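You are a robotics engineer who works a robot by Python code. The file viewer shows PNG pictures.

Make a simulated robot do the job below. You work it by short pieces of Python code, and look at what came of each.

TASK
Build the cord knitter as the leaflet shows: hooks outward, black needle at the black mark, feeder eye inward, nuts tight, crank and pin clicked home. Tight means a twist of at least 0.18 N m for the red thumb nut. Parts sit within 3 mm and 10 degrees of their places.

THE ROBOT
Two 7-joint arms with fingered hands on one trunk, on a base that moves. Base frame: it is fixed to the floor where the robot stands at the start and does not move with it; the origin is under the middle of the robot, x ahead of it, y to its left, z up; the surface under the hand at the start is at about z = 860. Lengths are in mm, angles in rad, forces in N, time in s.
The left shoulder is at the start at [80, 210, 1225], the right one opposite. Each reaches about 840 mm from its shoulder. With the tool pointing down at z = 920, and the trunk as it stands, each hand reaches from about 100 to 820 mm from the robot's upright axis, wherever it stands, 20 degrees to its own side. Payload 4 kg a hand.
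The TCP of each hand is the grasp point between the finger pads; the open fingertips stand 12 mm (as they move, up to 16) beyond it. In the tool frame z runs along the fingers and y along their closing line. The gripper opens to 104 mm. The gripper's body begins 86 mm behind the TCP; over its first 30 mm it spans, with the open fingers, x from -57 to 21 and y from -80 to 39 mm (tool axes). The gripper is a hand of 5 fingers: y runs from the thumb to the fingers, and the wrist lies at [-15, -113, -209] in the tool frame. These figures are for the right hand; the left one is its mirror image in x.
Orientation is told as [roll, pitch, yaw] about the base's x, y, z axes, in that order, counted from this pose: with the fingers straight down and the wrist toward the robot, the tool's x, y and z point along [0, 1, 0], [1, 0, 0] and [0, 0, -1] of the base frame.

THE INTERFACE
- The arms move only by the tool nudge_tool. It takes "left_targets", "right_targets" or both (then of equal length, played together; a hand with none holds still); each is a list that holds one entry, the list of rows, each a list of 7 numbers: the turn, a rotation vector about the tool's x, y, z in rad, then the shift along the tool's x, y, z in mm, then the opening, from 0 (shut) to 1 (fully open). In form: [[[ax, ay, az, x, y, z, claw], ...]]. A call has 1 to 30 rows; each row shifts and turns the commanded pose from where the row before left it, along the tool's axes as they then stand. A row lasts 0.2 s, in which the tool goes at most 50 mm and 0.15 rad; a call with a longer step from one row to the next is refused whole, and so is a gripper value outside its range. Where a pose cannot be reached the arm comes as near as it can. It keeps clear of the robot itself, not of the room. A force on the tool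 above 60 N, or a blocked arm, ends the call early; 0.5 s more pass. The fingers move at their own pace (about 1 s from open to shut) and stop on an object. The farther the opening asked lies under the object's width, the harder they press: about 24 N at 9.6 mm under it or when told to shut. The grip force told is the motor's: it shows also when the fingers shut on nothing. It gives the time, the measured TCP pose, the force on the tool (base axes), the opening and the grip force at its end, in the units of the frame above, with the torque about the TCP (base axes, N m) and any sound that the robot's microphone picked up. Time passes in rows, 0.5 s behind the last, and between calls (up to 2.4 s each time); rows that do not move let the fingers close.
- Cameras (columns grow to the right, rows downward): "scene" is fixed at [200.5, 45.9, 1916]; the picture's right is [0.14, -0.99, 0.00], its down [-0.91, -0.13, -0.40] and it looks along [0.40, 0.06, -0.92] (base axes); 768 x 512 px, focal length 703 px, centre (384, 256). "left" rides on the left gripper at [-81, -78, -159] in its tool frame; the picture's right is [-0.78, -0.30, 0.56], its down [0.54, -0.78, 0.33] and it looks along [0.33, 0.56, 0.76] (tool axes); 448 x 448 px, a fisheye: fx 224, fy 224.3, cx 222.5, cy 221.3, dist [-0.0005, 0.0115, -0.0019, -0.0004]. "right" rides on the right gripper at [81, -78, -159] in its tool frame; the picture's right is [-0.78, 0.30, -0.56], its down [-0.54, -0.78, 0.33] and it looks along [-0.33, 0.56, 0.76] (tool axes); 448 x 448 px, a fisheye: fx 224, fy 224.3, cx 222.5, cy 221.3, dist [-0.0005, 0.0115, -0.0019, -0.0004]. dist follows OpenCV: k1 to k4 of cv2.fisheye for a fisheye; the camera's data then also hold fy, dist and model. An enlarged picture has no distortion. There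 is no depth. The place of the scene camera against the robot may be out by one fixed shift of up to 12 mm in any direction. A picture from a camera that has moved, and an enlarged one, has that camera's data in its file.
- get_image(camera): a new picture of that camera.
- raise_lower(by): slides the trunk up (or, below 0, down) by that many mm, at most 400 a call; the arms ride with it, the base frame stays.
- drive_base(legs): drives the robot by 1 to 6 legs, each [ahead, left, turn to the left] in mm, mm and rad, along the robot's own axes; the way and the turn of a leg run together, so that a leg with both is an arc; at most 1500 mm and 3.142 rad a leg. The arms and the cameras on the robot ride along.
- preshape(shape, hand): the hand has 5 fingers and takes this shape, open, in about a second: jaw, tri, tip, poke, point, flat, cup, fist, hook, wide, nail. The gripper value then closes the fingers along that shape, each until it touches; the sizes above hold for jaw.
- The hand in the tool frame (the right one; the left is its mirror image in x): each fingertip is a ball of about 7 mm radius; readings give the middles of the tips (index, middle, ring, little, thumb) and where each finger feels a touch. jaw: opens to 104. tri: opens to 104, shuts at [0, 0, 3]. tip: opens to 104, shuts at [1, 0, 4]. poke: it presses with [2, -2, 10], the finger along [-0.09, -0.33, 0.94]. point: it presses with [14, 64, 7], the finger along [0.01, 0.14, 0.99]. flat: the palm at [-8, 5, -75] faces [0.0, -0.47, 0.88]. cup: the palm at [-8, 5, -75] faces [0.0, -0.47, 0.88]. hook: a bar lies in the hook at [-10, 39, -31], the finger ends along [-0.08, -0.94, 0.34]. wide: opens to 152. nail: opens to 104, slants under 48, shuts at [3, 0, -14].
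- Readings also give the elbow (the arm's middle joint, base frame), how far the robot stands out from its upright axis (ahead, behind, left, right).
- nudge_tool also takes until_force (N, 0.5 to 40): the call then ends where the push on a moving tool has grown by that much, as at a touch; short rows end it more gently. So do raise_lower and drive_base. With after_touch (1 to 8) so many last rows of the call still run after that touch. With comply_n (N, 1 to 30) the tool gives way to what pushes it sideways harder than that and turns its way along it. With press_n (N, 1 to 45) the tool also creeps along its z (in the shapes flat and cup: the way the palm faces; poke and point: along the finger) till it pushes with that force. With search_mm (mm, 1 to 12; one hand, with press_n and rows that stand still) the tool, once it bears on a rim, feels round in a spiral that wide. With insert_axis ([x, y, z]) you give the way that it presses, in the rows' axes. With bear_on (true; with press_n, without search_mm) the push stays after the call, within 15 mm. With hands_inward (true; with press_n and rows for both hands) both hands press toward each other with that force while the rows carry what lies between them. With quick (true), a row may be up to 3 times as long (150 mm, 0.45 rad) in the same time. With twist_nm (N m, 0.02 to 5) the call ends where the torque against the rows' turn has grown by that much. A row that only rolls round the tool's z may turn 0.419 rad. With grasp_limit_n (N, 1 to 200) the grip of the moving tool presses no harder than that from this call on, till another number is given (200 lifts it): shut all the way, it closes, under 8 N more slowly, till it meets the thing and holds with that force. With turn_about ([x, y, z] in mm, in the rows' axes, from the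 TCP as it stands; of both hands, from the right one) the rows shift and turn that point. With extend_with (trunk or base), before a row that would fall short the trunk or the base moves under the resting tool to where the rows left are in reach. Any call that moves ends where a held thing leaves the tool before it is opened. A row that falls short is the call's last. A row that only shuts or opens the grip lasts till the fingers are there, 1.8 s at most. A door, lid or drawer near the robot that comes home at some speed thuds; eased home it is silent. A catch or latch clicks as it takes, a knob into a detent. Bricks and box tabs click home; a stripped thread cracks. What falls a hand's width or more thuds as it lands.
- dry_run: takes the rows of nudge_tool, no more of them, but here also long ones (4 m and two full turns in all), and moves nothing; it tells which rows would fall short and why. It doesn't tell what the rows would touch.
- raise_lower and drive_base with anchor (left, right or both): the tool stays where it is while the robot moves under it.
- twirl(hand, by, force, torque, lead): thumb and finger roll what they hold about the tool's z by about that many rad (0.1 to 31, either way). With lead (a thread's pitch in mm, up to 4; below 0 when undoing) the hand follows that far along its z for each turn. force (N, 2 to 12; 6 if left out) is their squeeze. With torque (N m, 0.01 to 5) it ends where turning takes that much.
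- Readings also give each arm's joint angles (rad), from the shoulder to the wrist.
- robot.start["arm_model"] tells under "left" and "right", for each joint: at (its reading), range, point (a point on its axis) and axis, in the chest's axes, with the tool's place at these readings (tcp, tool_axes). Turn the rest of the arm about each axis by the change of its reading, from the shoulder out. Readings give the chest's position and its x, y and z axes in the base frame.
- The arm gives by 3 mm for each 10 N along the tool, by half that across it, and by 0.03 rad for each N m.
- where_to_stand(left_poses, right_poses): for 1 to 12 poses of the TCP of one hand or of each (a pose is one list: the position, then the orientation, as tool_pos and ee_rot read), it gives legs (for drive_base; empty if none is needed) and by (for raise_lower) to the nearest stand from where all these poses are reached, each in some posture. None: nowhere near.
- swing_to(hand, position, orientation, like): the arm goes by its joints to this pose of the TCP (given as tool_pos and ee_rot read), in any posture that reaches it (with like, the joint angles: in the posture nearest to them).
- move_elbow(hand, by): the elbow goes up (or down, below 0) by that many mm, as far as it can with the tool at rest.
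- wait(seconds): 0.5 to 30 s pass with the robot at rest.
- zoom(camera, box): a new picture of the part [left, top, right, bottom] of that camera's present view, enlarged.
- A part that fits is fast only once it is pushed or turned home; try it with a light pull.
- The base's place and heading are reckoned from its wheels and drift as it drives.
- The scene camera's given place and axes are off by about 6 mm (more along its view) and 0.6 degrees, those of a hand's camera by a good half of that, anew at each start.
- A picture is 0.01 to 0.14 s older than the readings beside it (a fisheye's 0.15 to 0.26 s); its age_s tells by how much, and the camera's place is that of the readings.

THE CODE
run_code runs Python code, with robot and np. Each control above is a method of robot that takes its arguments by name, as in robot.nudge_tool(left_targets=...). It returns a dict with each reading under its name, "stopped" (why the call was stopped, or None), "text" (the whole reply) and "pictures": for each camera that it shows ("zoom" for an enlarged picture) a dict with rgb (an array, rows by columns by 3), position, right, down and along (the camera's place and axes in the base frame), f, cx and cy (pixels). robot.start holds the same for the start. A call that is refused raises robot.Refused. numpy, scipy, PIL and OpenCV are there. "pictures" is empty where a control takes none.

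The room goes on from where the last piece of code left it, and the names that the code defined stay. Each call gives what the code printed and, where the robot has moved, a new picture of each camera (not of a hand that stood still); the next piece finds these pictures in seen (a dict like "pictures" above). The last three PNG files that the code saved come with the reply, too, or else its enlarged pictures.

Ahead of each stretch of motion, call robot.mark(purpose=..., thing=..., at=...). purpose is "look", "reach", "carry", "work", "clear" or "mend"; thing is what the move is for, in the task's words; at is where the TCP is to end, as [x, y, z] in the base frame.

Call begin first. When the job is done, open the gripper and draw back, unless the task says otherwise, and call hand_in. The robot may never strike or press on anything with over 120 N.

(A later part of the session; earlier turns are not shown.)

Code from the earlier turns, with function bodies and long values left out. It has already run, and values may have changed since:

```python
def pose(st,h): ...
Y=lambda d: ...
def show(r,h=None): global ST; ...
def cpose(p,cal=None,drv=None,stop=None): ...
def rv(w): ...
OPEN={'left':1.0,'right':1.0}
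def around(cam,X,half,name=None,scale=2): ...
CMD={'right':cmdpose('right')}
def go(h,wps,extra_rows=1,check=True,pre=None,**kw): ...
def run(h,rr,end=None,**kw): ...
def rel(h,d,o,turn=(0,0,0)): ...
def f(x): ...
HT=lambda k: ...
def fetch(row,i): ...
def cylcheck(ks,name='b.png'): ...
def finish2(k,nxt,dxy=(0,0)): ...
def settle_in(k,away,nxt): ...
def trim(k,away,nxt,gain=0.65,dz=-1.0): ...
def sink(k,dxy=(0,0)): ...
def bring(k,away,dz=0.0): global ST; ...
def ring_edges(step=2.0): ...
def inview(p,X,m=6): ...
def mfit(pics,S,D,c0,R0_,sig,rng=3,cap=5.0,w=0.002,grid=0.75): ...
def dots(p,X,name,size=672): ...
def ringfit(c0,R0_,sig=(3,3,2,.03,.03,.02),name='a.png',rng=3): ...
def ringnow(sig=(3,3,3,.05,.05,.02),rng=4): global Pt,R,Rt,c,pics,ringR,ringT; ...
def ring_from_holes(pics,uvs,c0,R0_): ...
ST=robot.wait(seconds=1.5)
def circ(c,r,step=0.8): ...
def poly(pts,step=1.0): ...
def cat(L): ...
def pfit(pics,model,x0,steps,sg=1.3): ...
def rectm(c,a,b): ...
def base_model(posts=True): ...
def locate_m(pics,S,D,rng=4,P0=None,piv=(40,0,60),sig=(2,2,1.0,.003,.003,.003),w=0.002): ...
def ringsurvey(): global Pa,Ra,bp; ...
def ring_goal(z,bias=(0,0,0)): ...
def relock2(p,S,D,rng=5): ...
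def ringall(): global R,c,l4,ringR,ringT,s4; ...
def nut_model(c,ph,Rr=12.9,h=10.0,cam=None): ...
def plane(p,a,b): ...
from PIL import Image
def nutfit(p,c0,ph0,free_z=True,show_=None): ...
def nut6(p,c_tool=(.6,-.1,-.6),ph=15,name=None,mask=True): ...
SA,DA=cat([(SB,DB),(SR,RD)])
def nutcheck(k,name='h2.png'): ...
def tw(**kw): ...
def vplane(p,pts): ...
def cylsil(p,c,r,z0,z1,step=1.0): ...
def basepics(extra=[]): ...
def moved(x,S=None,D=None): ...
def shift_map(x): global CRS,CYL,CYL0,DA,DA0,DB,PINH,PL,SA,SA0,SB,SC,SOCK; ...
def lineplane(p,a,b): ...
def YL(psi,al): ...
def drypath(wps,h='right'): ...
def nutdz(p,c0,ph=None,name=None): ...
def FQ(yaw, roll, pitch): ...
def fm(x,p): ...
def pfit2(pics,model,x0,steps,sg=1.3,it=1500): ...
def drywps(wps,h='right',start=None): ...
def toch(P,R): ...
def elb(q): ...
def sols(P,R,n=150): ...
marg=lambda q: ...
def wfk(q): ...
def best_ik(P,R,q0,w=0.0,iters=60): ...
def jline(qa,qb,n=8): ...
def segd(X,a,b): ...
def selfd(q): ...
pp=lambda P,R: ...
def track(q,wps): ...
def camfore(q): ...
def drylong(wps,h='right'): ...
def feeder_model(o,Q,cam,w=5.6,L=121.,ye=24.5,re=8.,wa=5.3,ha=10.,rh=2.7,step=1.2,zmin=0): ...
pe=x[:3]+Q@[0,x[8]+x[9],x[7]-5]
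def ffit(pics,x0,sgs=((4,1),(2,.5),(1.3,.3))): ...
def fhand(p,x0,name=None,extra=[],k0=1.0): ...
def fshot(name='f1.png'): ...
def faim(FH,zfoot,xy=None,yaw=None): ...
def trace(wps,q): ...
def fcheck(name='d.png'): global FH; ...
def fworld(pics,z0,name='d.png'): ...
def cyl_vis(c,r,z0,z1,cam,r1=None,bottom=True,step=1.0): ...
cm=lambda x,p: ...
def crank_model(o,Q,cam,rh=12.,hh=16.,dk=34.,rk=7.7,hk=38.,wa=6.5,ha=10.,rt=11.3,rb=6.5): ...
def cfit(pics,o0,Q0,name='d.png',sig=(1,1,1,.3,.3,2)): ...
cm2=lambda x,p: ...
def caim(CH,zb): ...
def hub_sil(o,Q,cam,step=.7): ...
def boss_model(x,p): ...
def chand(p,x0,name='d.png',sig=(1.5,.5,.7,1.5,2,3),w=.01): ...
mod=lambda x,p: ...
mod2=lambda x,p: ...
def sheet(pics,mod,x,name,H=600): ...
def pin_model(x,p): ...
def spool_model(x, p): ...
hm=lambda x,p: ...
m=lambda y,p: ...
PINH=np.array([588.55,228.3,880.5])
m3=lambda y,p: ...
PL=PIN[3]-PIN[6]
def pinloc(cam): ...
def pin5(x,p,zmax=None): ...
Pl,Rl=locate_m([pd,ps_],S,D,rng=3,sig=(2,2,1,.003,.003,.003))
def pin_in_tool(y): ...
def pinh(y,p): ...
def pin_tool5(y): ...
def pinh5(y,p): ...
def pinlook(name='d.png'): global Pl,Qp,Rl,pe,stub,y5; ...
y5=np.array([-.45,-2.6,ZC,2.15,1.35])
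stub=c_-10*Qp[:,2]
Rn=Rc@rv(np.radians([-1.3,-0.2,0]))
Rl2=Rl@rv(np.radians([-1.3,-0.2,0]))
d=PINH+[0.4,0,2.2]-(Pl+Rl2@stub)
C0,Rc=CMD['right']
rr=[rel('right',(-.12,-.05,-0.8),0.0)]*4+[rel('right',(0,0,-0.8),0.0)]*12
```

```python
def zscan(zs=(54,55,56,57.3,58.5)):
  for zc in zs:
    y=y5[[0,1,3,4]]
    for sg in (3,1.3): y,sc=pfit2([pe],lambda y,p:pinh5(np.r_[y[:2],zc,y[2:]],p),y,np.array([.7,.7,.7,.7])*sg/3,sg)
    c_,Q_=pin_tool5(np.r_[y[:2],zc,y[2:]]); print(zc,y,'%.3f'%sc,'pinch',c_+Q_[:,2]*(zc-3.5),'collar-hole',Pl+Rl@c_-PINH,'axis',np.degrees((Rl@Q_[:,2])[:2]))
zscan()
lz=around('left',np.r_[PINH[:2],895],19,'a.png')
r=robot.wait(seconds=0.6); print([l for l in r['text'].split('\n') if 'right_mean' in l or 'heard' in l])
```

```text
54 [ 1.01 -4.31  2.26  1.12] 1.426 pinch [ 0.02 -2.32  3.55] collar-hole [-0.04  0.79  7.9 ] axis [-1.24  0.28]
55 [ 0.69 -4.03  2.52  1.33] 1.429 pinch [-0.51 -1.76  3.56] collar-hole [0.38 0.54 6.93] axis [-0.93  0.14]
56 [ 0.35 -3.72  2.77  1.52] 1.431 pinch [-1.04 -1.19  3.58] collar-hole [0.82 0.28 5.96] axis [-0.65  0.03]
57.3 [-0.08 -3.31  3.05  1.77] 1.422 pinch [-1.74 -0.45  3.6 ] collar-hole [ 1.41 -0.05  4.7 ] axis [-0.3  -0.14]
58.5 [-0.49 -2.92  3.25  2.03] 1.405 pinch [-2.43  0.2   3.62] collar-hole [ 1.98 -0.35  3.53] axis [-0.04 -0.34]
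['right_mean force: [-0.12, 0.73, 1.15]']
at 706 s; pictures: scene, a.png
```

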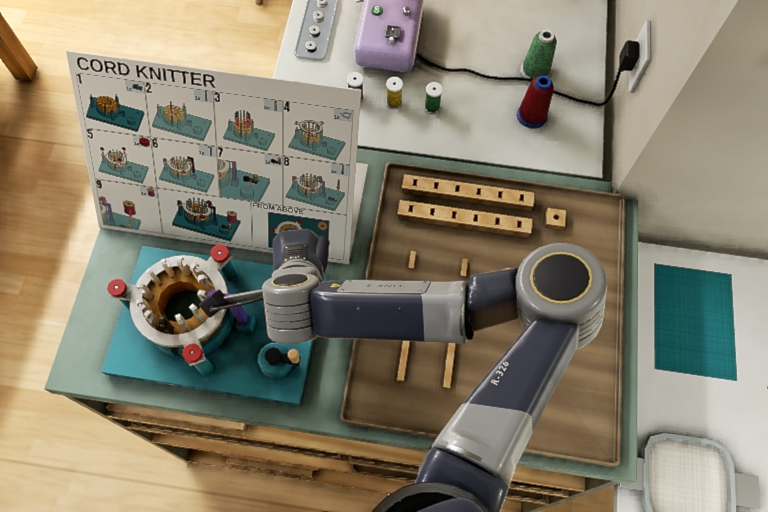

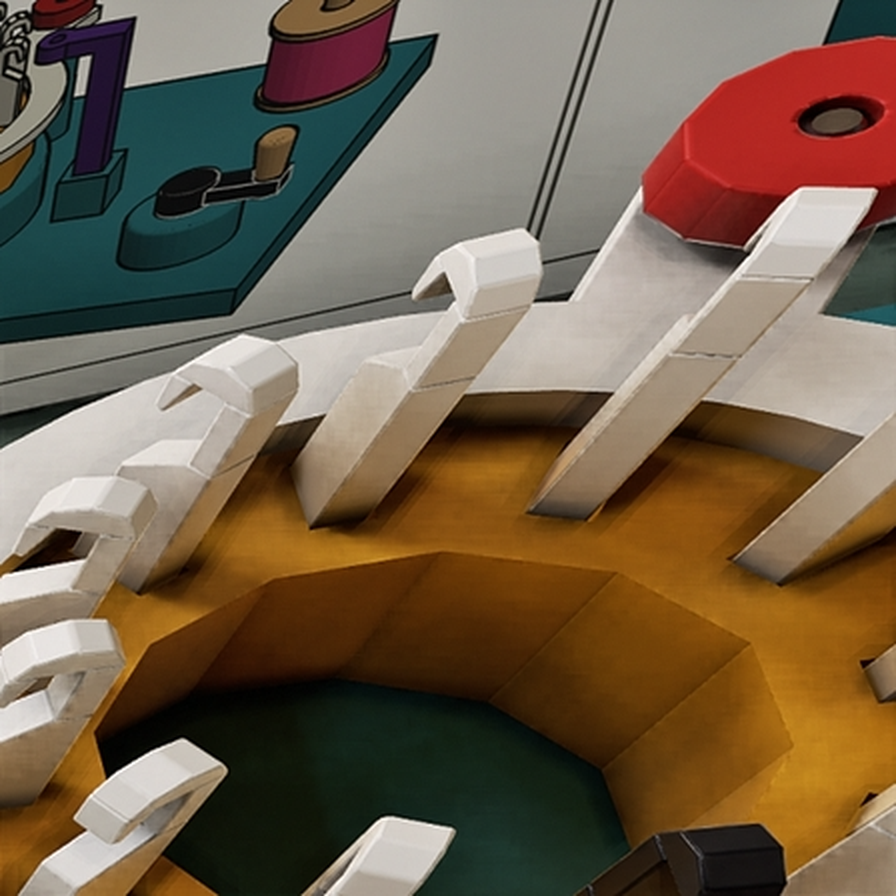

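```python
ZC=56.3
C0,Rc=CMD['right']
robot.mark(purpose='work',thing='pin',at=[float(C0[0]),float(C0[1]),936.0])
rr=[rel('right',(0,0.03,-0.8),0.0)]*15
r=run('right',rr,until_force=9)
pinlook(); zscan((54,55,56,57.3))
```

```text
t 709.5 stopped None
right pos [589.5 229.1 931.5] rpy [-1.55 -3.04 14.9 ] F [-0.5, 1.4, 0.9] M [-0.03, 0.02, 0.01] w 0.0 g 5.4 elb [501.7, -102.7, 1207.7]
 rows 15 cmd [588.95 229.15 930.55] meas-cmd [ 0.55 -0.05  0.95] [-0.11  0.24 -0.14] tips [3.6, 4.0, 4.0] [0.6, -6.1, 2.6]
located 1.16 tool [589.19 229.15 931.03] -cmd [0.24 0.   0.48] [ 0.21 -0.22  0.03]
pin [ -6.01   1.32  56.3  -10.85 -15.31] 0.92 pinch [ 7.85 -8.5   6.31] stub end - hole [ 10.3   -7.1  -14.69] axis [-17.75  12.12]
54 [ -5.18   0.64 -11.06 -15.49] 0.958 pinch [ 8.22 -8.93  6.26] collar-hole [ 6.17 -4.35 -3.18] axis [-17.98  12.24]
55 [ -5.52   1.04 -11.23 -15.35] 0.940 pinch [ 8.03 -8.87  6.31] collar-hole [ 6.71 -4.57 -4.15] axis [-18.1   12.06]
56 [ -5.86   1.31 -10.9  -15.22] 0.924 pinch [ 7.84 -8.5   6.28] collar-hole [ 7.13 -4.84 -5.12] axis [-17.77  12.02]
57.3 [ -6.37   1.59 -10.59 -15.25] 0.903 pinch [ 7.7  -8.18  6.3 ] collar-hole [ 7.61 -5.27 -6.39] axis [-17.5   12.14]
at 709 s; pictures: scene, right, d.png
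```

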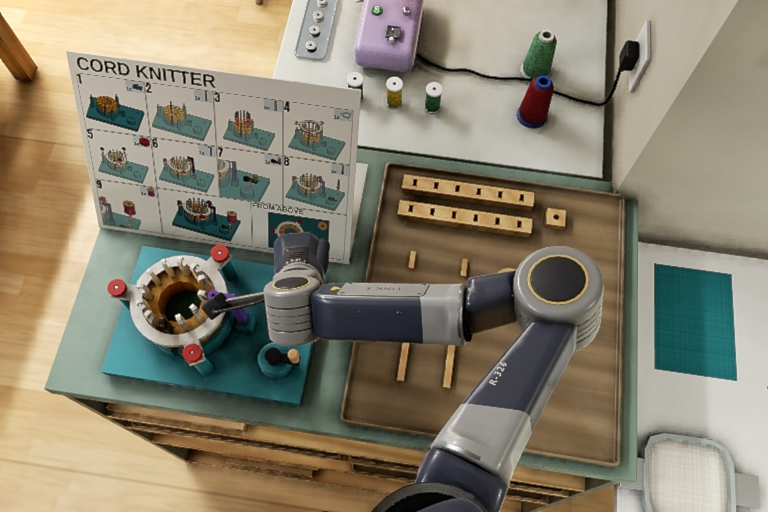

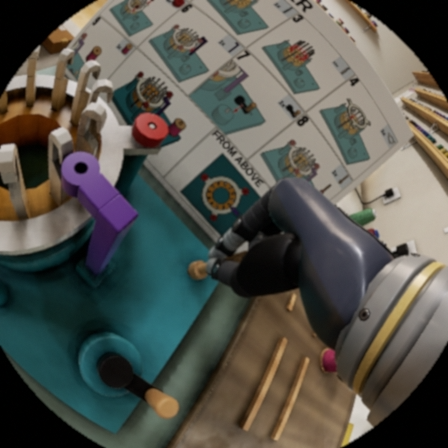

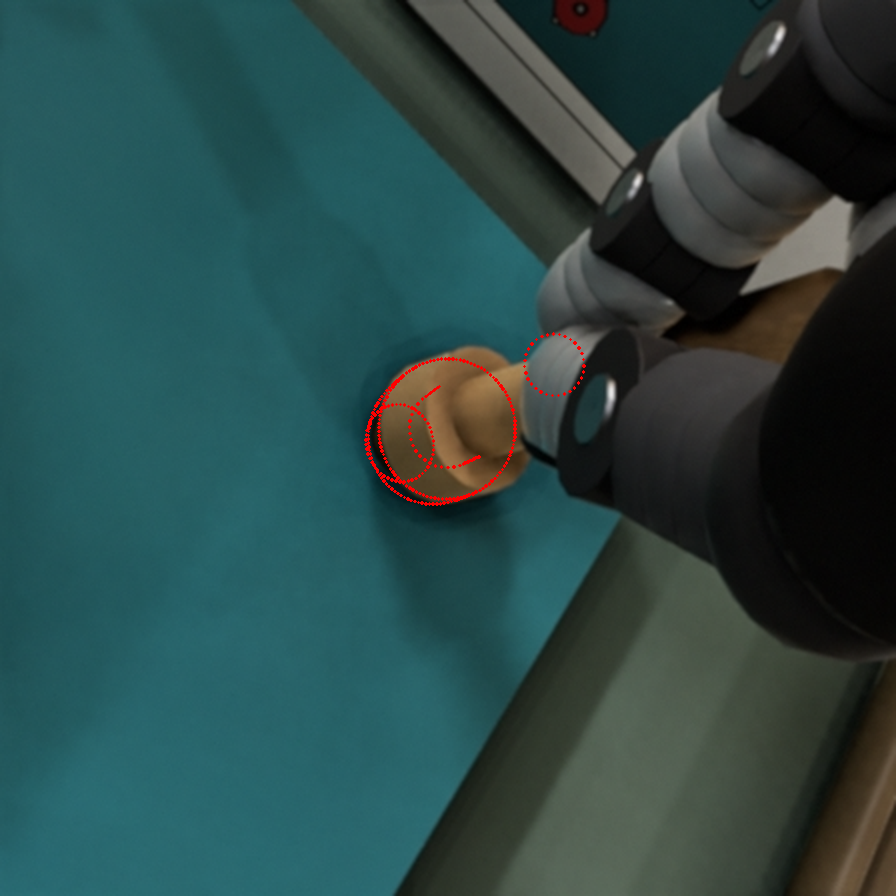

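```python
print(r['text'].split('right_tool_pos')[1])
P0,R0=CMD['right']
pf=around('right',P0+R0@[-8,0,15],52,'a.png')
def pinw(x,p):
    Q=rv(np.radians([x[3],x[4],0])); o=np.array(x[:3]); S,D=pinloc(Q.T@(cpose(p)[0]-o)); k=S[:,2]<24
    return o+S[k]@Q.T,D[k]@Q.T
for z0 in (884,887,890):
    best=None
    for t in (5,12):
        x=np.array([588.5,227.5,t,0.])
        for sg in (5,2.5,1.3): x,sc=pfit2([pf],lambda x,p:pinw(np.r_[x[:2],z0,x[2:]],p),x,np.array([.7,.7,2,2])*sg/3,sg)
        if best is None or sc>best[0]: best=(sc,x)
    print(z0,best)
    if z0==887: xb=np.r_[best[1][:2],z0,best[1][2:]]
Q=rv(np.radians([xb[3],xb[4],0])); S,D=pinloc(Q.T@(cpose(pf)[0]-xb[:3]))
_=dots(pf,np.vstack([xb[:3]+S@Q.T,circ(PINH,5,.6)[0]]),'d.png',896)
s_=around('scene',np.r_[PINH[:2],915],40,'c.png',1)
```

```text
: [589.5, 229.1, 931.5]
right_ee_rot: [-0.027, -0.053, 0.26]
right_contact_force: [-0.5, 1.4, 0.9]
right_moment: [-0.03, 0.02, 0.01]
right_gripper_width: 0.0
right_grasp_force: 5.4
right_shape: tip
right_fingertips: [[3.6, 4.0, 4.0], [-9.0, -3.2, -57.4], [-24.6, -5.0, -65.1], [-35.6, -6.7, -70.1], [0.6, -6.1, 2.6]]
right_joint angles: [0.834, 1.492, -1.852, 1.887, 0.677, -1.265, 1.548]
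right_elbow: [501.7, -102.7, 1207.7]
right joints allow a turn about the tool's z of: [1.92, -0.698]
trunk travel left (down, up): [-597.0, 243.0]
robot x, y, heading: [46.9, 143.4, 0.522]
stands out: [608.0, 270.0, 429.0, 512.0]
chest position: [48.5, 148.2, 1220.9]
chest axes: [[0.8642, 0.5031, -0.0027], [-0.5031, 0.8642, -0.0003], [0.0022, 0.0017, 1.0]]
884 (np.float64(1.3556972650919183), array([591.5 , 226.19,   4.29,   1.62]))
887 (np.float64(1.3423589337952897), array([590.06, 227.  ,   3.85,   0.63]))
890 (np.float64(1.2947545477496005), array([588.55, 227.81,   3.43,  -0.09]))
at 709 s; pictures: a.png, d.png, c.png
```

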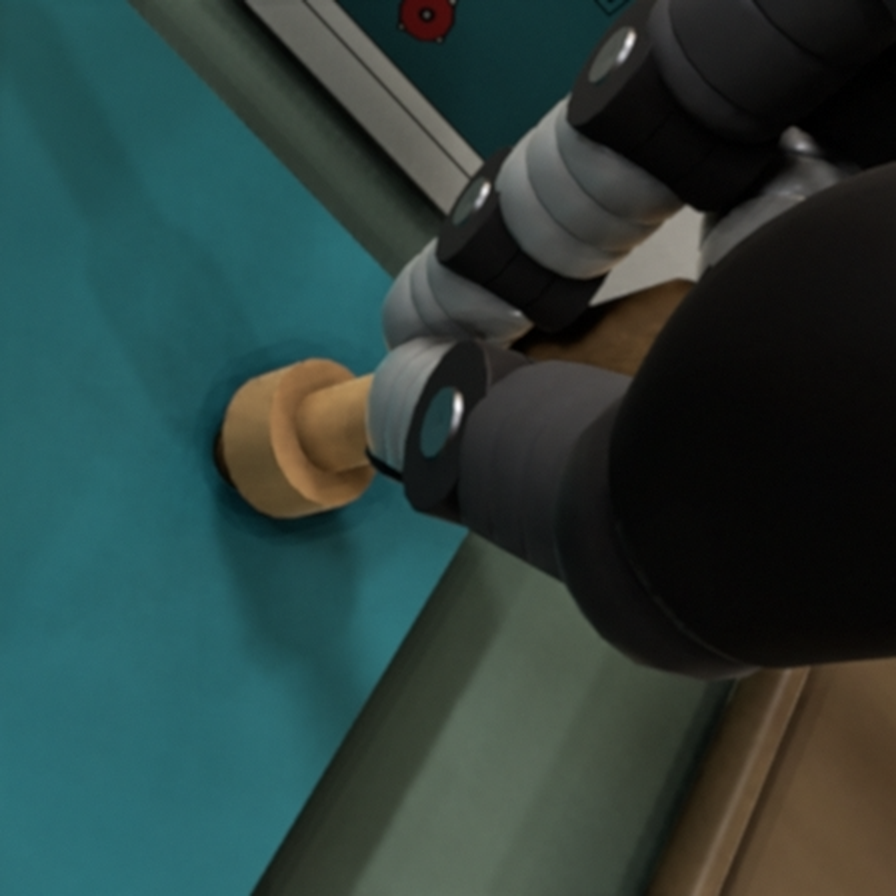

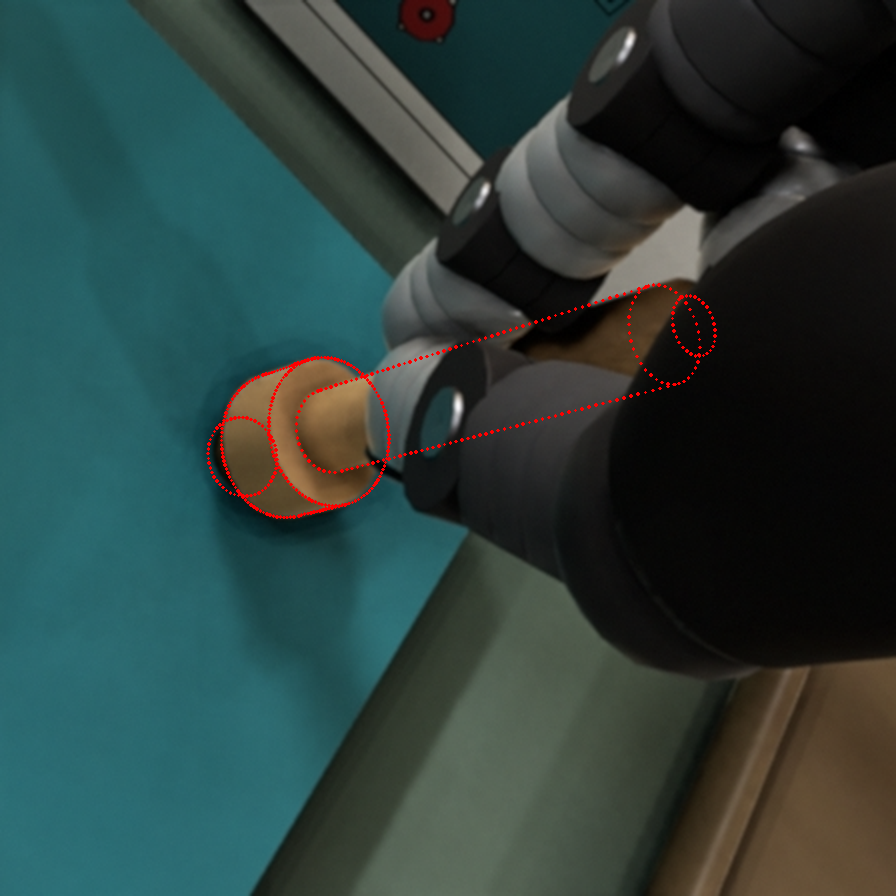

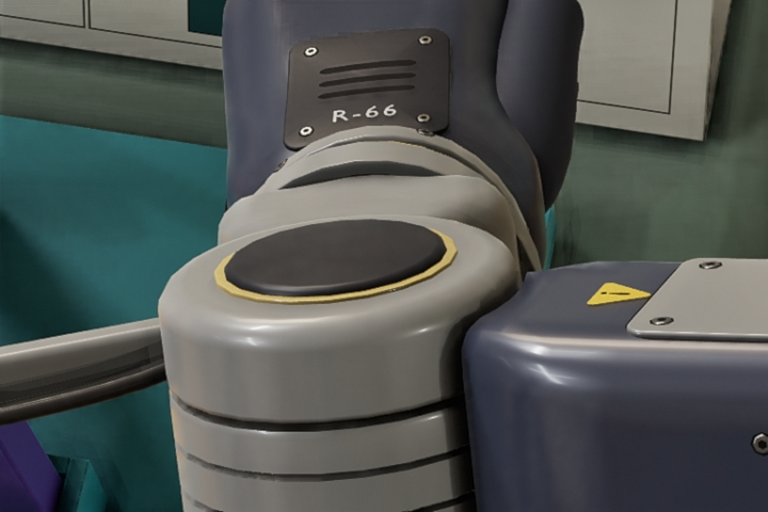

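```python
C0,Rc=CMD['right']; ex=Rc[:,0]*[1,1,0]
T=np.array([589.5,229.5,985.])
robot.mark(purpose='mend',thing='pin',at=list(map(float,T)))
r=go('right',[(C0+3*ex+[0,0,3],Rc,0.05),(C0+3*ex+[0,0,25],Rc,0.3),(T,Y(15),0.55)],vmax=14,extra_rows=0)
r=robot.preshape(shape='tri',hand='right'); OPEN['right']=1.0; show(r,'right'); print(r['right_fingertips'])
pf=around('right',np.r_[PINH[:2],925],48,'a.png')
```

```text
t 711.1 stopped None
right pos [590.1 228.5 985.5] rpy [-1.43 -3.32 30.14] F [-0.4, -0.4, -0.4] M [-0.02, 0.0, -0.01] w 52.8 g 0.1 elb [487.3, -141.1, 1241.9]
 rows 6 cmd [589.5 229.5 985. ] meas-cmd [ 0.6 -1.   0.5] [-0.05 -3.63 15.09] tips [-0.6, 35.2, 3.8] [-0.2, -36.2, 3.1]
t 712.0 stopped None
right pos [590.6 228.6 985.4] rpy [-1.43 -3.32 30.02] F [-0.1, 0.2, 0.1] M [-0.01, 0.01, 0.0] w 97.1 g 0.1 elb [486.1, -140.8, 1241.7]
[[8.3, 57.7, 3.0], [-9.4, 53.7, 4.8], [-24.9, -7.6, -54.6], [-36.7, -8.3, -62.2], [0.3, -59.5, 2.0]]
at 712 s; pictures: scene, right, a.png
```

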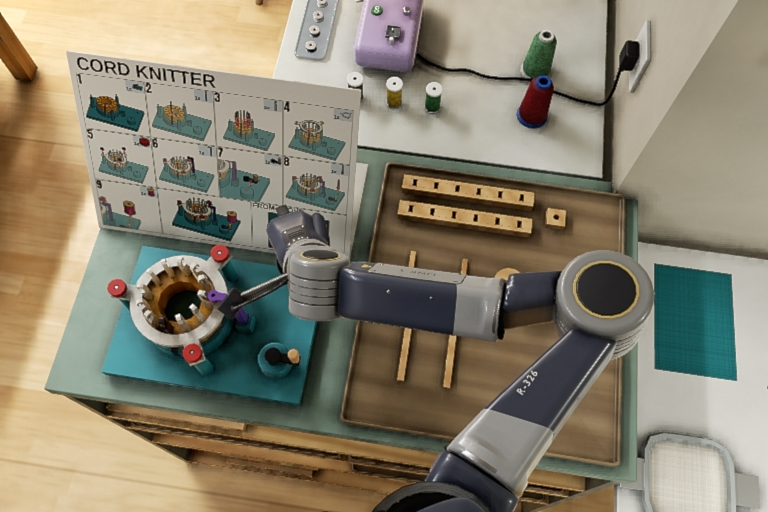

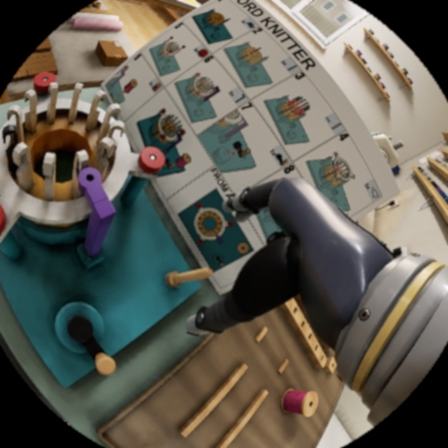

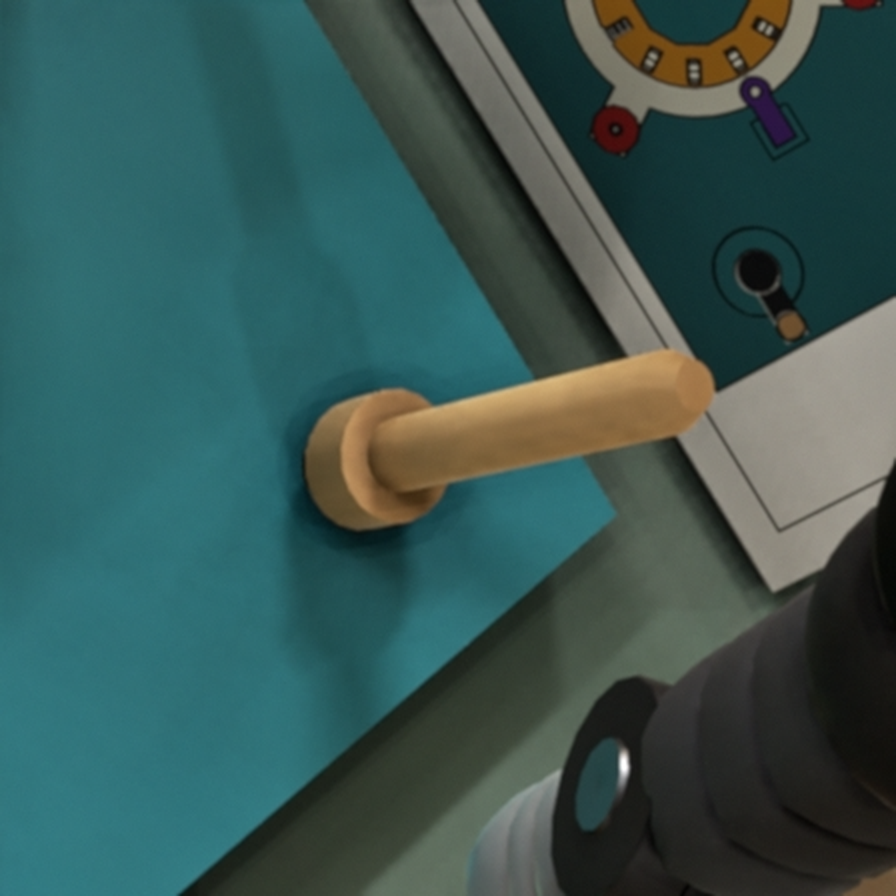

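```python
import types
used={}
def names(co):
    s=set(co.co_names)
    for k in co.co_consts:
        if isinstance(k,types.CodeType): s|=names(k)
    return s
G_=globals()
for fn in ['Y','YL','Rz','rv','pose','show','cmdpose','go','run','rel','creep','path','rows_of','around','Z','tag','proj','cpose','tool_of','handeye','locate_m','basepics','pfit2','dots','onz','ray','wscore','grads','inview','circ','cat','cyl_vis','drywps','trace','heights','rpy_of','camR']:
    for n_ in names(G_[fn].__code__):
        if n_ in G_ and not callable(G_[n_]) and not isinstance(G_[n_],types.ModuleType): used.setdefault(n_,[]).append(fn)
print(used)
R0=np.array([[0,1,0],[1,0,0],[0,0,-1.]]); print(CMD['right'],pose(ST,'right'))
```

```text
{'ST': ['show', 'path', 'around', 'Z'], 'OPEN': ['cmdpose', 'run', 'creep', 'path'], 'T': ['cmdpose', 'run', 'rel', 'path', 'rows_of', 'proj', 'tool_of', 'locate_m', 'heights', 'rpy_of', 'camR'], 'robot': ['go', 'run', 'around', 'Z', 'drywps'], 'CMD': ['go', 'run', 'rel', 'creep', 'locate_m', 'drywps', 'trace'], 'LOG': ['run'], 'STOP': ['cpose', 'locate_m'], 'DRV': ['cpose'], 'CAL': ['cpose', 'handeye'], 'tc_nom': ['handeye'], 'Rc_nom': ['handeye'], 'x': ['locate_m', 'pfit2', 'heights'], 'BP': ['basepics'], 'c_': ['wscore', 'circ', 'cyl_vis'], 'FP': ['trace'], 'FH': ['trace'], 'R0': ['rpy_of']}
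(array([589.5, 229.5, 985. ]), array([[-0.5 ,  0.86,  0.06],
       [ 0.87,  0.5 ,  0.01],
       [-0.03,  0.06, -1.  ]])) (array([590.6, 228.6, 985.4]), array([[-0.5 ,  0.86,  0.06],
       [ 0.87,  0.5 ,  0.01],
       [-0.02,  0.06, -1.  ]]))
at 712 s; pictures: none, as the robot has not moved
```

```python
pf=around('right',np.r_[PINH[:2],925],48)
Pl,Rl=locate_m(basepics()+[pf],SA,DA,rng=4)
def pinw(x,p):
    Q=rv(np.radians([x[3],x[4],0])); o=np.array(x[:3]); S,D=pinloc(Q.T@(cpose(p)[0]-o)); return o+S@Q.T,D@Q.T
for z0 in (884,886,887.5,889,891):
    best=None
    for t in ((4,1),(7,4)):
        xx=np.array([590.,227,*t])
        for sg in (5,2.5,1.3): xx,sc=pfit2([pf],lambda x,p:pinw(np.r_[x[:2],z0,x[2:]],p),xx,np.array([.7,.7,1,1])*sg/3,sg)
        if best is None or sc>best[0]: best=(sc,xx)
    sc,xx=best; ax=rv(np.radians([xx[2],xx[3],0]))[:,2]; o_=np.r_[xx[:2],z0]
    print(z0,xx,'%.3f'%sc,'axis at rim-3',(o_-ax*(z0-877.5))[:2]-PINH[:2],'at 935',(o_+ax*(935-z0))[:2]-PINH[:2])
    if z0==887.5: xb=np.r_[xx[:2],z0,xx[2:]]
_=dots(pf,np.vstack([pinw(xb,pf)[0],circ(PINH,5,.6)[0]]),'d.png',896)
```

```text
located 0.92 tool [590.75 228.71 984.91] -cmd [ 1.25 -0.79 -0.09] [0.09 0.04 0.15]
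884 [589.92 226.96   6.     5.67] 1.343 axis at rim-3 [ 0.73 -0.66] at 935 [ 6.4  -6.66]
886 [589.11 227.16   5.8    5.14] 1.359 axis at rim-3 [-0.2  -0.28] at 935 [ 4.94 -6.09]
887.5 [588.5  227.31   5.66   4.76] 1.365 axis at rim-3 [-0.87 -0.01] at 935 [ 3.89 -5.68]
889 [587.87 227.45   5.51   4.41] 1.364 axis at rim-3 [-1.57  0.25] at 935 [ 2.85 -5.27]
891 [587.04 227.64   5.32   3.93] 1.355 axis at rim-3 [-2.43  0.6 ] at 935 [ 1.5  -4.74]
at 715 s; pictures: d.png
```

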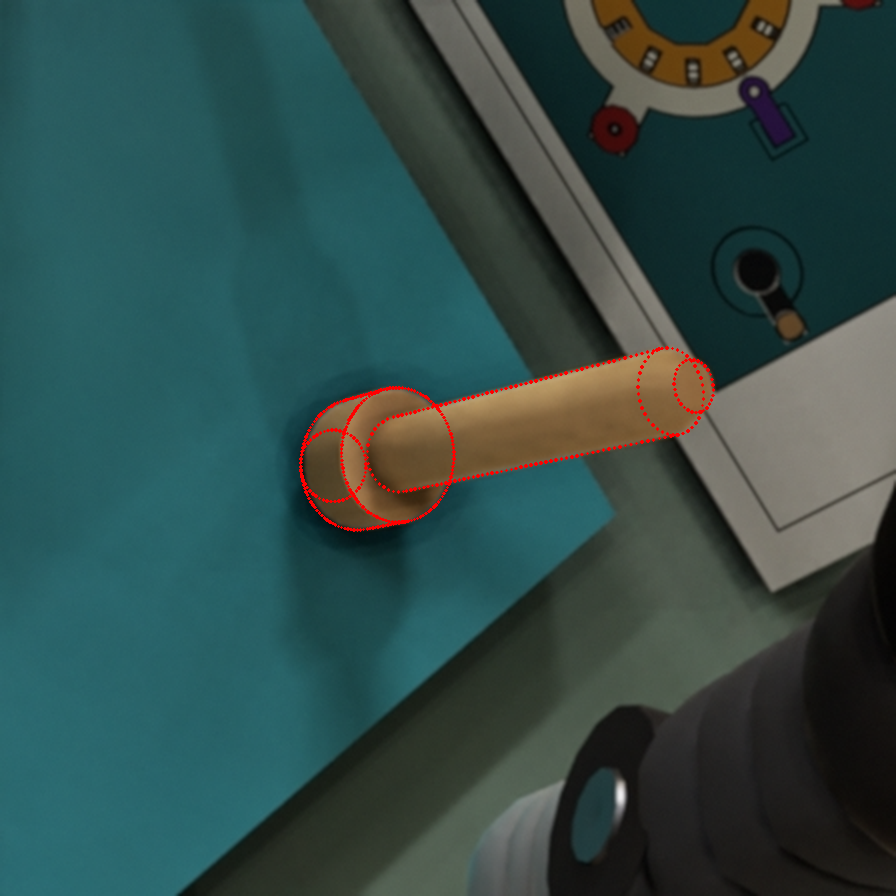

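```python
tl=np.radians([5.8,5.2,0]); Qg=rv(tl); PV=np.r_[PINH[:2]+[0,-.35],877.5]
Rg=Qg@Y(30); Gp=PV+Qg[:,2]*55.0   # pinch point on the pin
T=Gp-Rg@np.array([-0.5,0,3.5])-0.5*(Pl-CMD['right'][0]); print(Gp,T)
robot.mark(purpose='reach',thing='pin',at=list(map(float,T)))
r=go('right',[(T+Qg[:,2]*32,rv(tl*.8)@Y(30),0.55),(T,Rg,0.28)],vmax=12,extra_rows=3)
print(r['right_fingertips'])
def standlook(z0s=(885.7,),name='d.png',zmax=None):
    global pf,Pl,Rl,xb
    pf=around('right',np.r_[PINH[:2],922],58)
    Pl,Rl=locate_m(basepics()+[pf],SA,DA,rng=4)
    for z0 in z0s:
        xx=xb[[0,1,3,4]]
        for sg in (4,2.5,1.3): xx,sc=pfit2([pf],lambda x,p:pinw(np.r_[x[:2],z0,x[2:]],p),xx,np.array([.7,.7,1,1])*sg/3,sg)
        ax=rv(np.radians([xx[2],xx[3],0]))[:,2]; o_=np.r_[xx[:2],z0]; ot=Rl.T@(o_-Pl); at=Rl.T@ax
        print(z0,xx,'%.3f'%sc,'axis at rim-3',(o_-ax*(z0-877.5))[:2]-PINH[:2],'in tool at tips',ot+at*(3.5-ot[2])/at[2],'tool tilt',np.degrees(at[:2]))
    xb=np.r_[xx[:2],z0,xx[2:]]
    _=dots(pf,np.vstack([pinw(xb,pf)[0],circ(PINH,5,.6)[0]]),name,896)
xb=np.array([589.2,227.1,885.7,5.8,5.2]); standlook((884.5,887,885.7))
```

```text
[593.53 222.4  931.99] [592.97 222.87 935.57]
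t 718.0 stopped None
right pos [593.7 222.2 937.1] rpy [ 7.45  1.38 30.08] F [0.2, 1.1, 0.6] M [0.03, -0.01, 0.0] w 28.6 g 0.0 elb [471.4, -159.3, 1204.0]
 rows 10 cmd [592.97 222.87 935.57] meas-cmd [ 0.73 -0.67  1.53] [-0.04 -0.28 -0.02] tips [8.3, 20.7, 4.0] [0.1, -22.6, 2.4]
  > right_mean force: [0.17, -0.34, -0.02]
[[8.3, 20.7, 4.0], [-9.1, 21.2, 4.4], [-24.9, -7.6, -54.6], [-37.3, -7.4, -62.0], [0.1, -22.6, 2.4]]
located 1.27 tool [594.94 222.56 936.42] -cmd [ 1.97 -0.31  0.84] [-0.16 -0.09  0.15]
884.5 [590.05 226.94   5.74   5.94] 1.415 axis at rim-3 [ 0.78 -0.66] in tool at tips [-0.97 -0.01  3.5 ] tool tilt [-0.5   0.65]
887 [589.18 227.03   5.62   5.25] 1.438 axis at rim-3 [-0.24 -0.34] in tool at tips [ 0.26 -1.25  3.5 ] tool tilt [-0.05  0.12]
885.7 [589.63 226.98   5.67   5.59] 1.429 axis at rim-3 [ 0.28 -0.51] in tool at tips [-0.37 -0.62  3.5 ] tool tilt [-0.28  0.39]
at 718 s; pictures: scene, right, d.png
```

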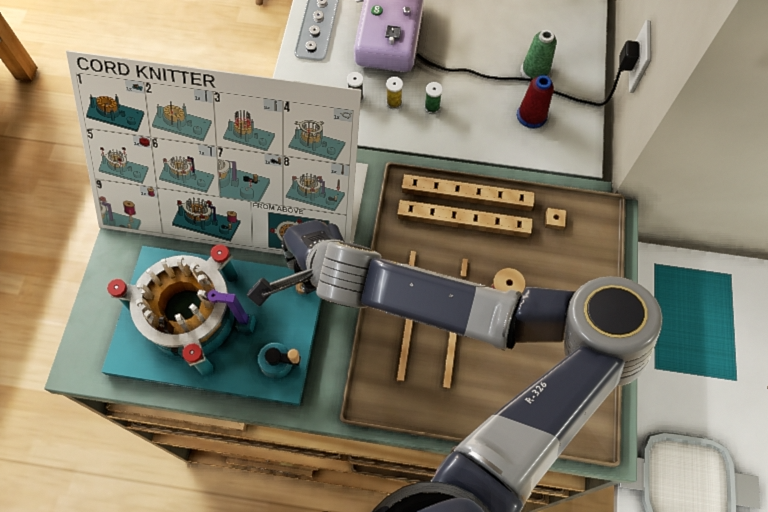

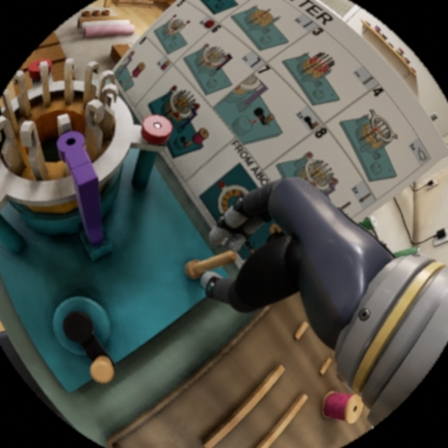

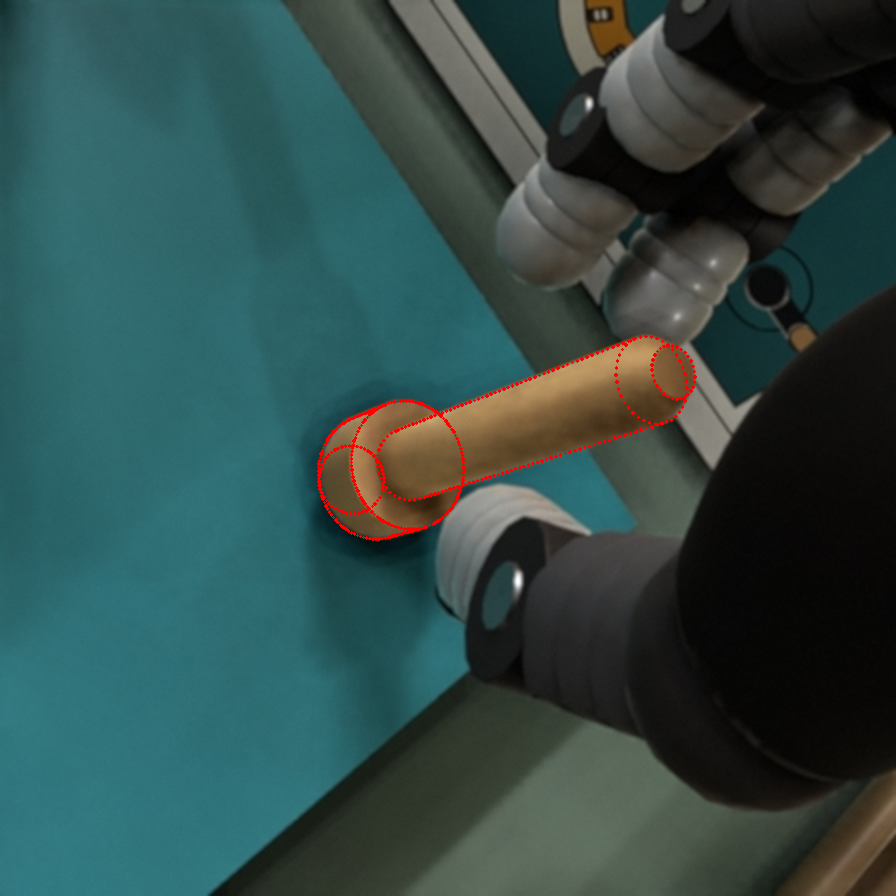

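```python
C0,Rc=CMD['right']; d=Rc@[0,-2.0,0]
robot.mark(purpose='reach',thing='pin',at=list(map(float,C0+d)))
rr=[rel('right',d/2,0.2),rel('right',d/2,0.15)]+[rel('right',(0,0,0),0.0)]*6
r=run('right',rr,end=(C0+d,Rc),grasp_limit_n=15); print(r['right_fingertips'])
standlook((885.7,))
s_=around('scene',np.r_[PINH[:2],900],26,'c.png',1)
```

```text
t 721.0 stopped None
right pos [593.1 220.9 935.2] rpy [ 7.51  1.55 30.19] F [-2.1, 0.3, -0.6] M [0.02, 0.02, 0.01] w 0.0 g 15.0 elb [471.8, -164.1, 1204.9]
 rows 8 cmd [591.24 221.87 935.63] meas-cmd [ 1.86 -0.97 -0.43] [-0.08 -0.1   0.09] tips [9.6, 6.1, 4.6] [-0.3, -5.1, 2.2]
  > right_mean force: [-1.71, 0.55, 0.29]
  > right_touch: [[4.3, 5.4, 3.7], [-3.3, 5.8, 0.0], -, -, [0.3, 0.5, 1.6]]
[[9.6, 6.1, 4.6], [-8.9, 2.8, 1.7], [-24.7, -6.7, -65.8], [-35.3, -6.9, -70.2], [-0.3, -5.1, 2.2]]
located 1.28 tool [592.38 221.4  935.76] -cmd [ 1.14 -0.46  0.13] [-0.06 -0.06  0.03]
885.7 [589.71 227.55   3.56   8.55] 1.085 axis at rim-3 [-0.05 -0.25] in tool at tips [0.16 5.46 3.5 ] tool tilt [0.17 4.03]
at 721 s; pictures: scene, right, d.png, c.png
```

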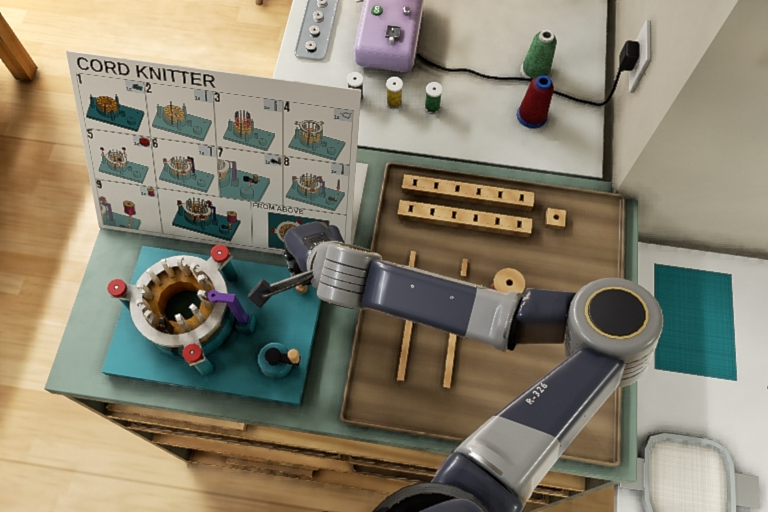

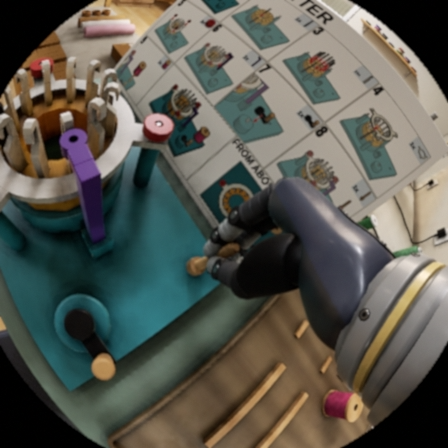

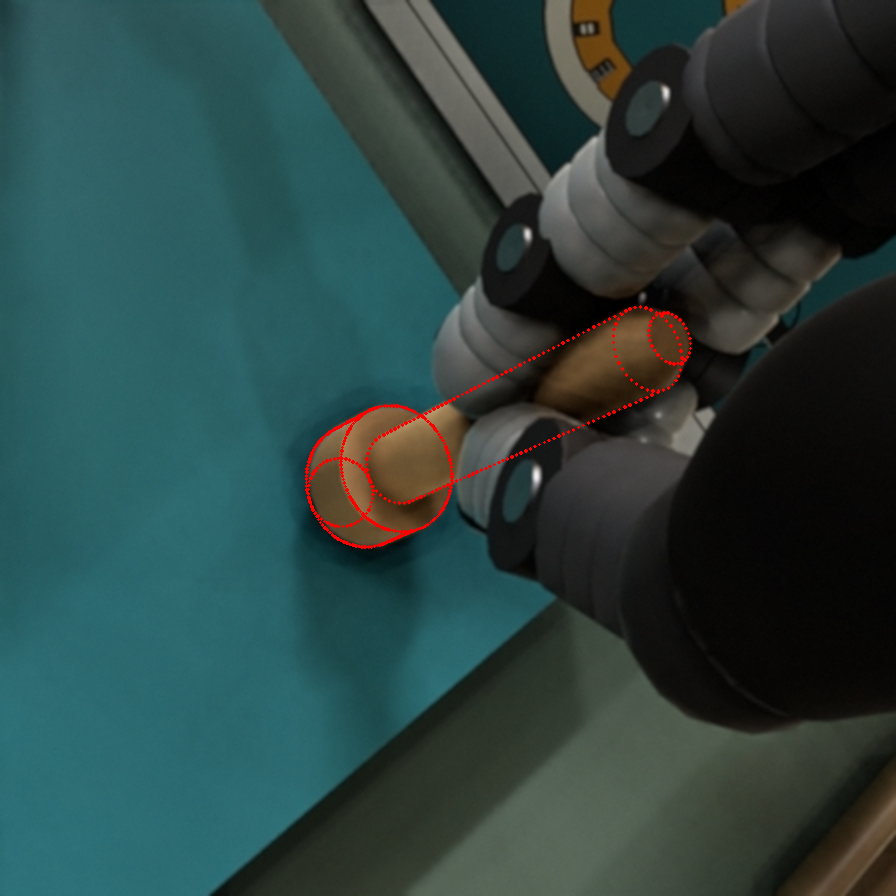

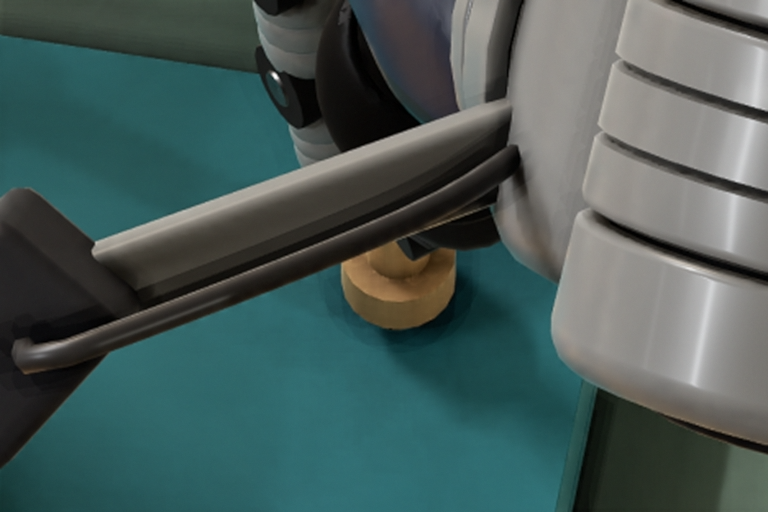

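```python
C0,Rc=CMD['right']; Qb=rv(np.radians([3.56,8.0,0])).T; PV=np.r_[PINH[:2],877.5]
Pn=PV+Qb@(Pl-PV); T=C0+(Pn-Pl); Rn=Qb@Rc; print(T,T-C0)
robot.mark(purpose='work',thing='pin',at=list(map(float,T)))
r=go('right',[(T,Rn,0.0)],n=6,extra_rows=3); print(r['right_fingertips'])
xb=np.array([588.5,228.2,885.7,0,0]); standlook((883,884.5,887,885.7))
s_=around('scene',np.r_[PINH[:2],900],26,'c.png',1)
```

```text
[583.07 225.5  935.91] [-8.17  3.64  0.28]
t 722.9 stopped None
right pos [582.7 225.7 935.8] rpy [ 0.34 -3.55 30.19] F [-0.9, -0.5, -0.8] M [-0.04, 0.01, 0.02] w 0.0 g 10.6 elb [478.0, -145.0, 1200.8]
 rows 9 cmd [583.07 225.5  935.91] meas-cmd [-0.37  0.2  -0.11] [-0.15 -0.11 -0.04] tips [8.6, 3.1, 3.2] [-0.4, -1.2, -0.2]
  > right_mean force: [-0.52, -1.01, 0.06]
  > right_touch: [[5.2, 10.9, -10.8], [-5.3, 8.0, -2.4], -, -, [-0.5, 3.0, 1.6]]
[[8.6, 3.1, 3.2], [-9.9, -0.1, 2.2], [-24.7, -4.3, -64.7], [-37.0, -5.4, -70.1], [-0.4, -1.2, -0.2]]
located 1.04 tool [583.62 225.09 935.93] -cmd [ 0.54 -0.41  0.02] [-0.17 -0.12 -0.03]
883 [591.64 228.25   1.14  -2.26] 0.940 axis at rim-3 [3.31 0.06] in tool at tips [-1.2   6.13  3.5 ] tool tilt [0.48 1.03]
884.5 [590.64 228.46   1.29  -1.43] 0.951 axis at rim-3 [2.26 0.32] in tool at tips [-0.97  5.96  3.5 ] tool tilt [-0.07  1.66]
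887 [589.15 228.68   0.22  -1.15] 0.994 axis at rim-3 [0.79 0.42] in tool at tips [0.61 5.5  3.5 ] tool tilt [0.71 2.45]
885.7 [589.87 228.57   0.27  -0.9 ] 0.987 axis at rim-3 [1.45 0.3 ] in tool at tips [0.02 6.19 3.5 ] tool tilt [0.54 2.63]
at 723 s; pictures: scene, right, d.png, c.png
```

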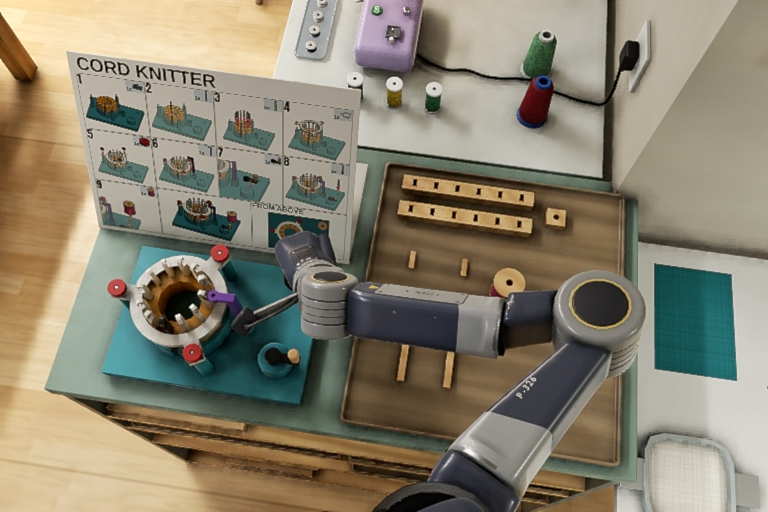

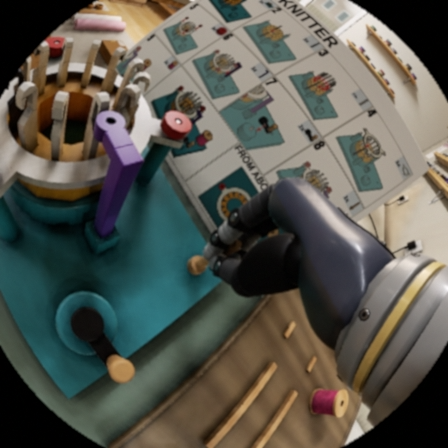

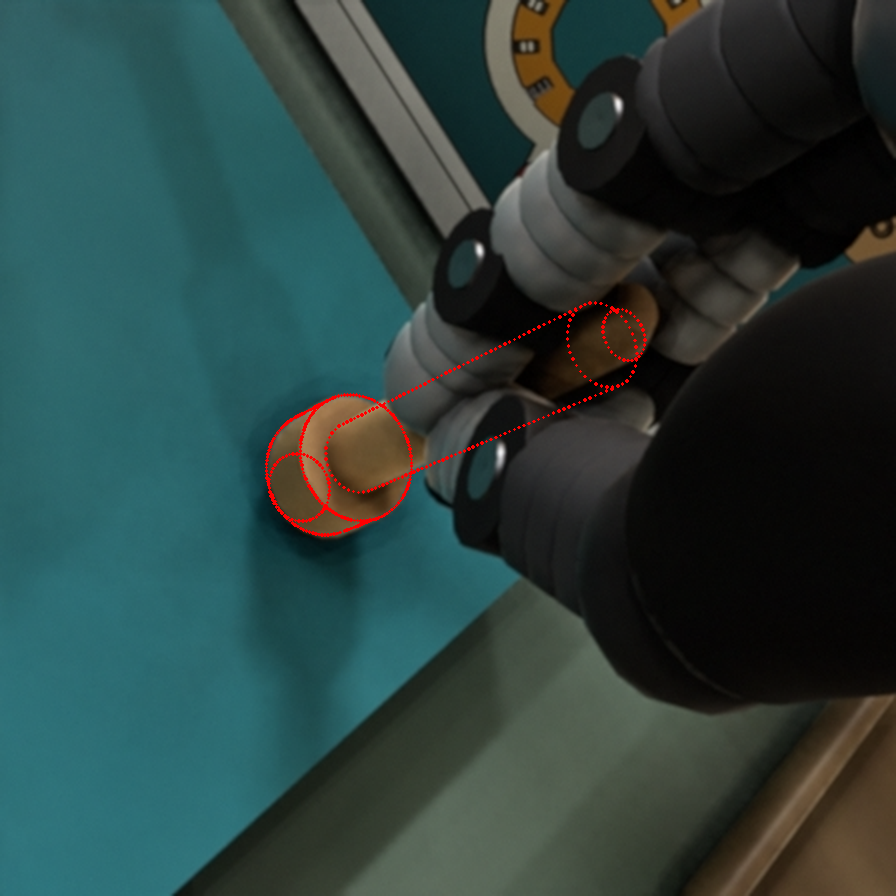

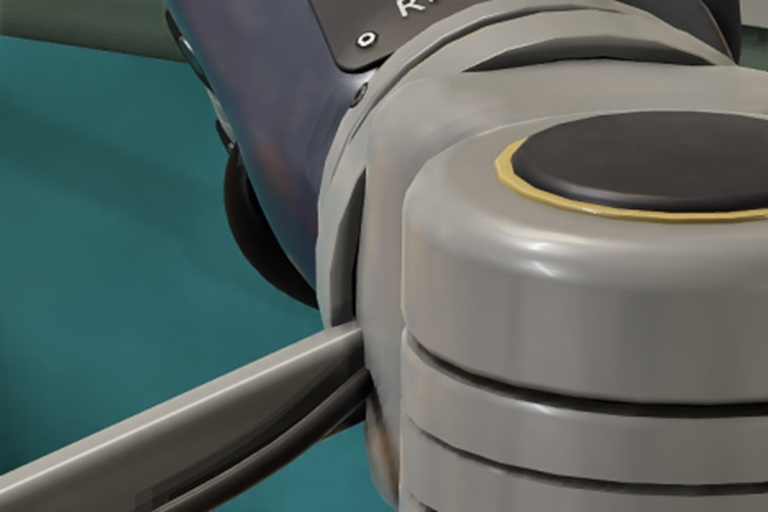

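```python
def pinv(x,p):
    Q=rv(np.radians([x[3],x[4],0])); o=np.array(x[:3]); S,D=pinloc(Q.T@(cpose(p)[0]-o)); k=(S[:,2]<20)|(S[:,2]>PL-4.5); return o+S[k]@Q.T,D[k]@Q.T
pg=around('right',np.r_[PINH[:2],952],22)
g=pg['rgb'].astype(float); Image.fromarray(np.clip(255*(g/255)**.55,0,255).astype(np.uint8)).resize((896,896),Image.BICUBIC).save('a.png')
for z0 in (886,887.5,889):
    res=[]
    for t in ((0,0),(-1,2),(-1,4),(1,3),(-2,3)):
        xx=np.array([589.3,228.6,*t])
        for sg in (3,1.3): xx,sc=pfit2([pf],lambda x,p:pinv(np.r_[x[:2],z0,x[2:]],p),xx,np.array([.7,.7,1,1])*sg/3,sg)
        res.append((sc,xx))
    sc,xx=max(res,key=lambda a:a[0]); ax=rv(np.radians([xx[2],xx[3],0]))[:,2]; o_=np.r_[xx[:2],z0]; ot=Rl.T@(o_-Pl); at=Rl.T@ax
    print(z0,xx,'%.3f'%sc,'axis at rim-3',(o_-ax*(z0-877.5))[:2]-PINH[:2],'in tool at tips',ot+at*(3.5-ot[2])/at[2],'tool tilt',np.degrees(at[:2]))
    if z0==887.5: xb=np.r_[xx[:2],z0,xx[2:]]
_=dots(pf,np.vstack([pinw(xb,pf)[0],circ(PINH,5,.6)[0]]),'d.png',896)
```

```text
886 [589.1  228.44  -0.76   2.8 ] 1.157 axis at rim-3 [0.13 0.03] in tool at tips [-0.5   8.53  3.5 ] tool tilt [-0.43  6.34]
887.5 [588.3  228.54  -1.07   2.24] 1.172 axis at rim-3 [-0.64  0.06] in tool at tips [0.45 7.54 3.5 ] tool tilt [0.12 6.01]
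889 [587.52 228.67  -1.17   1.71] 1.179 axis at rim-3 [-1.37  0.14] in tool at tips [1.23 6.55 3.5 ] tool tilt [0.48 5.61]
at 723 s; pictures: a.png, d.png
```

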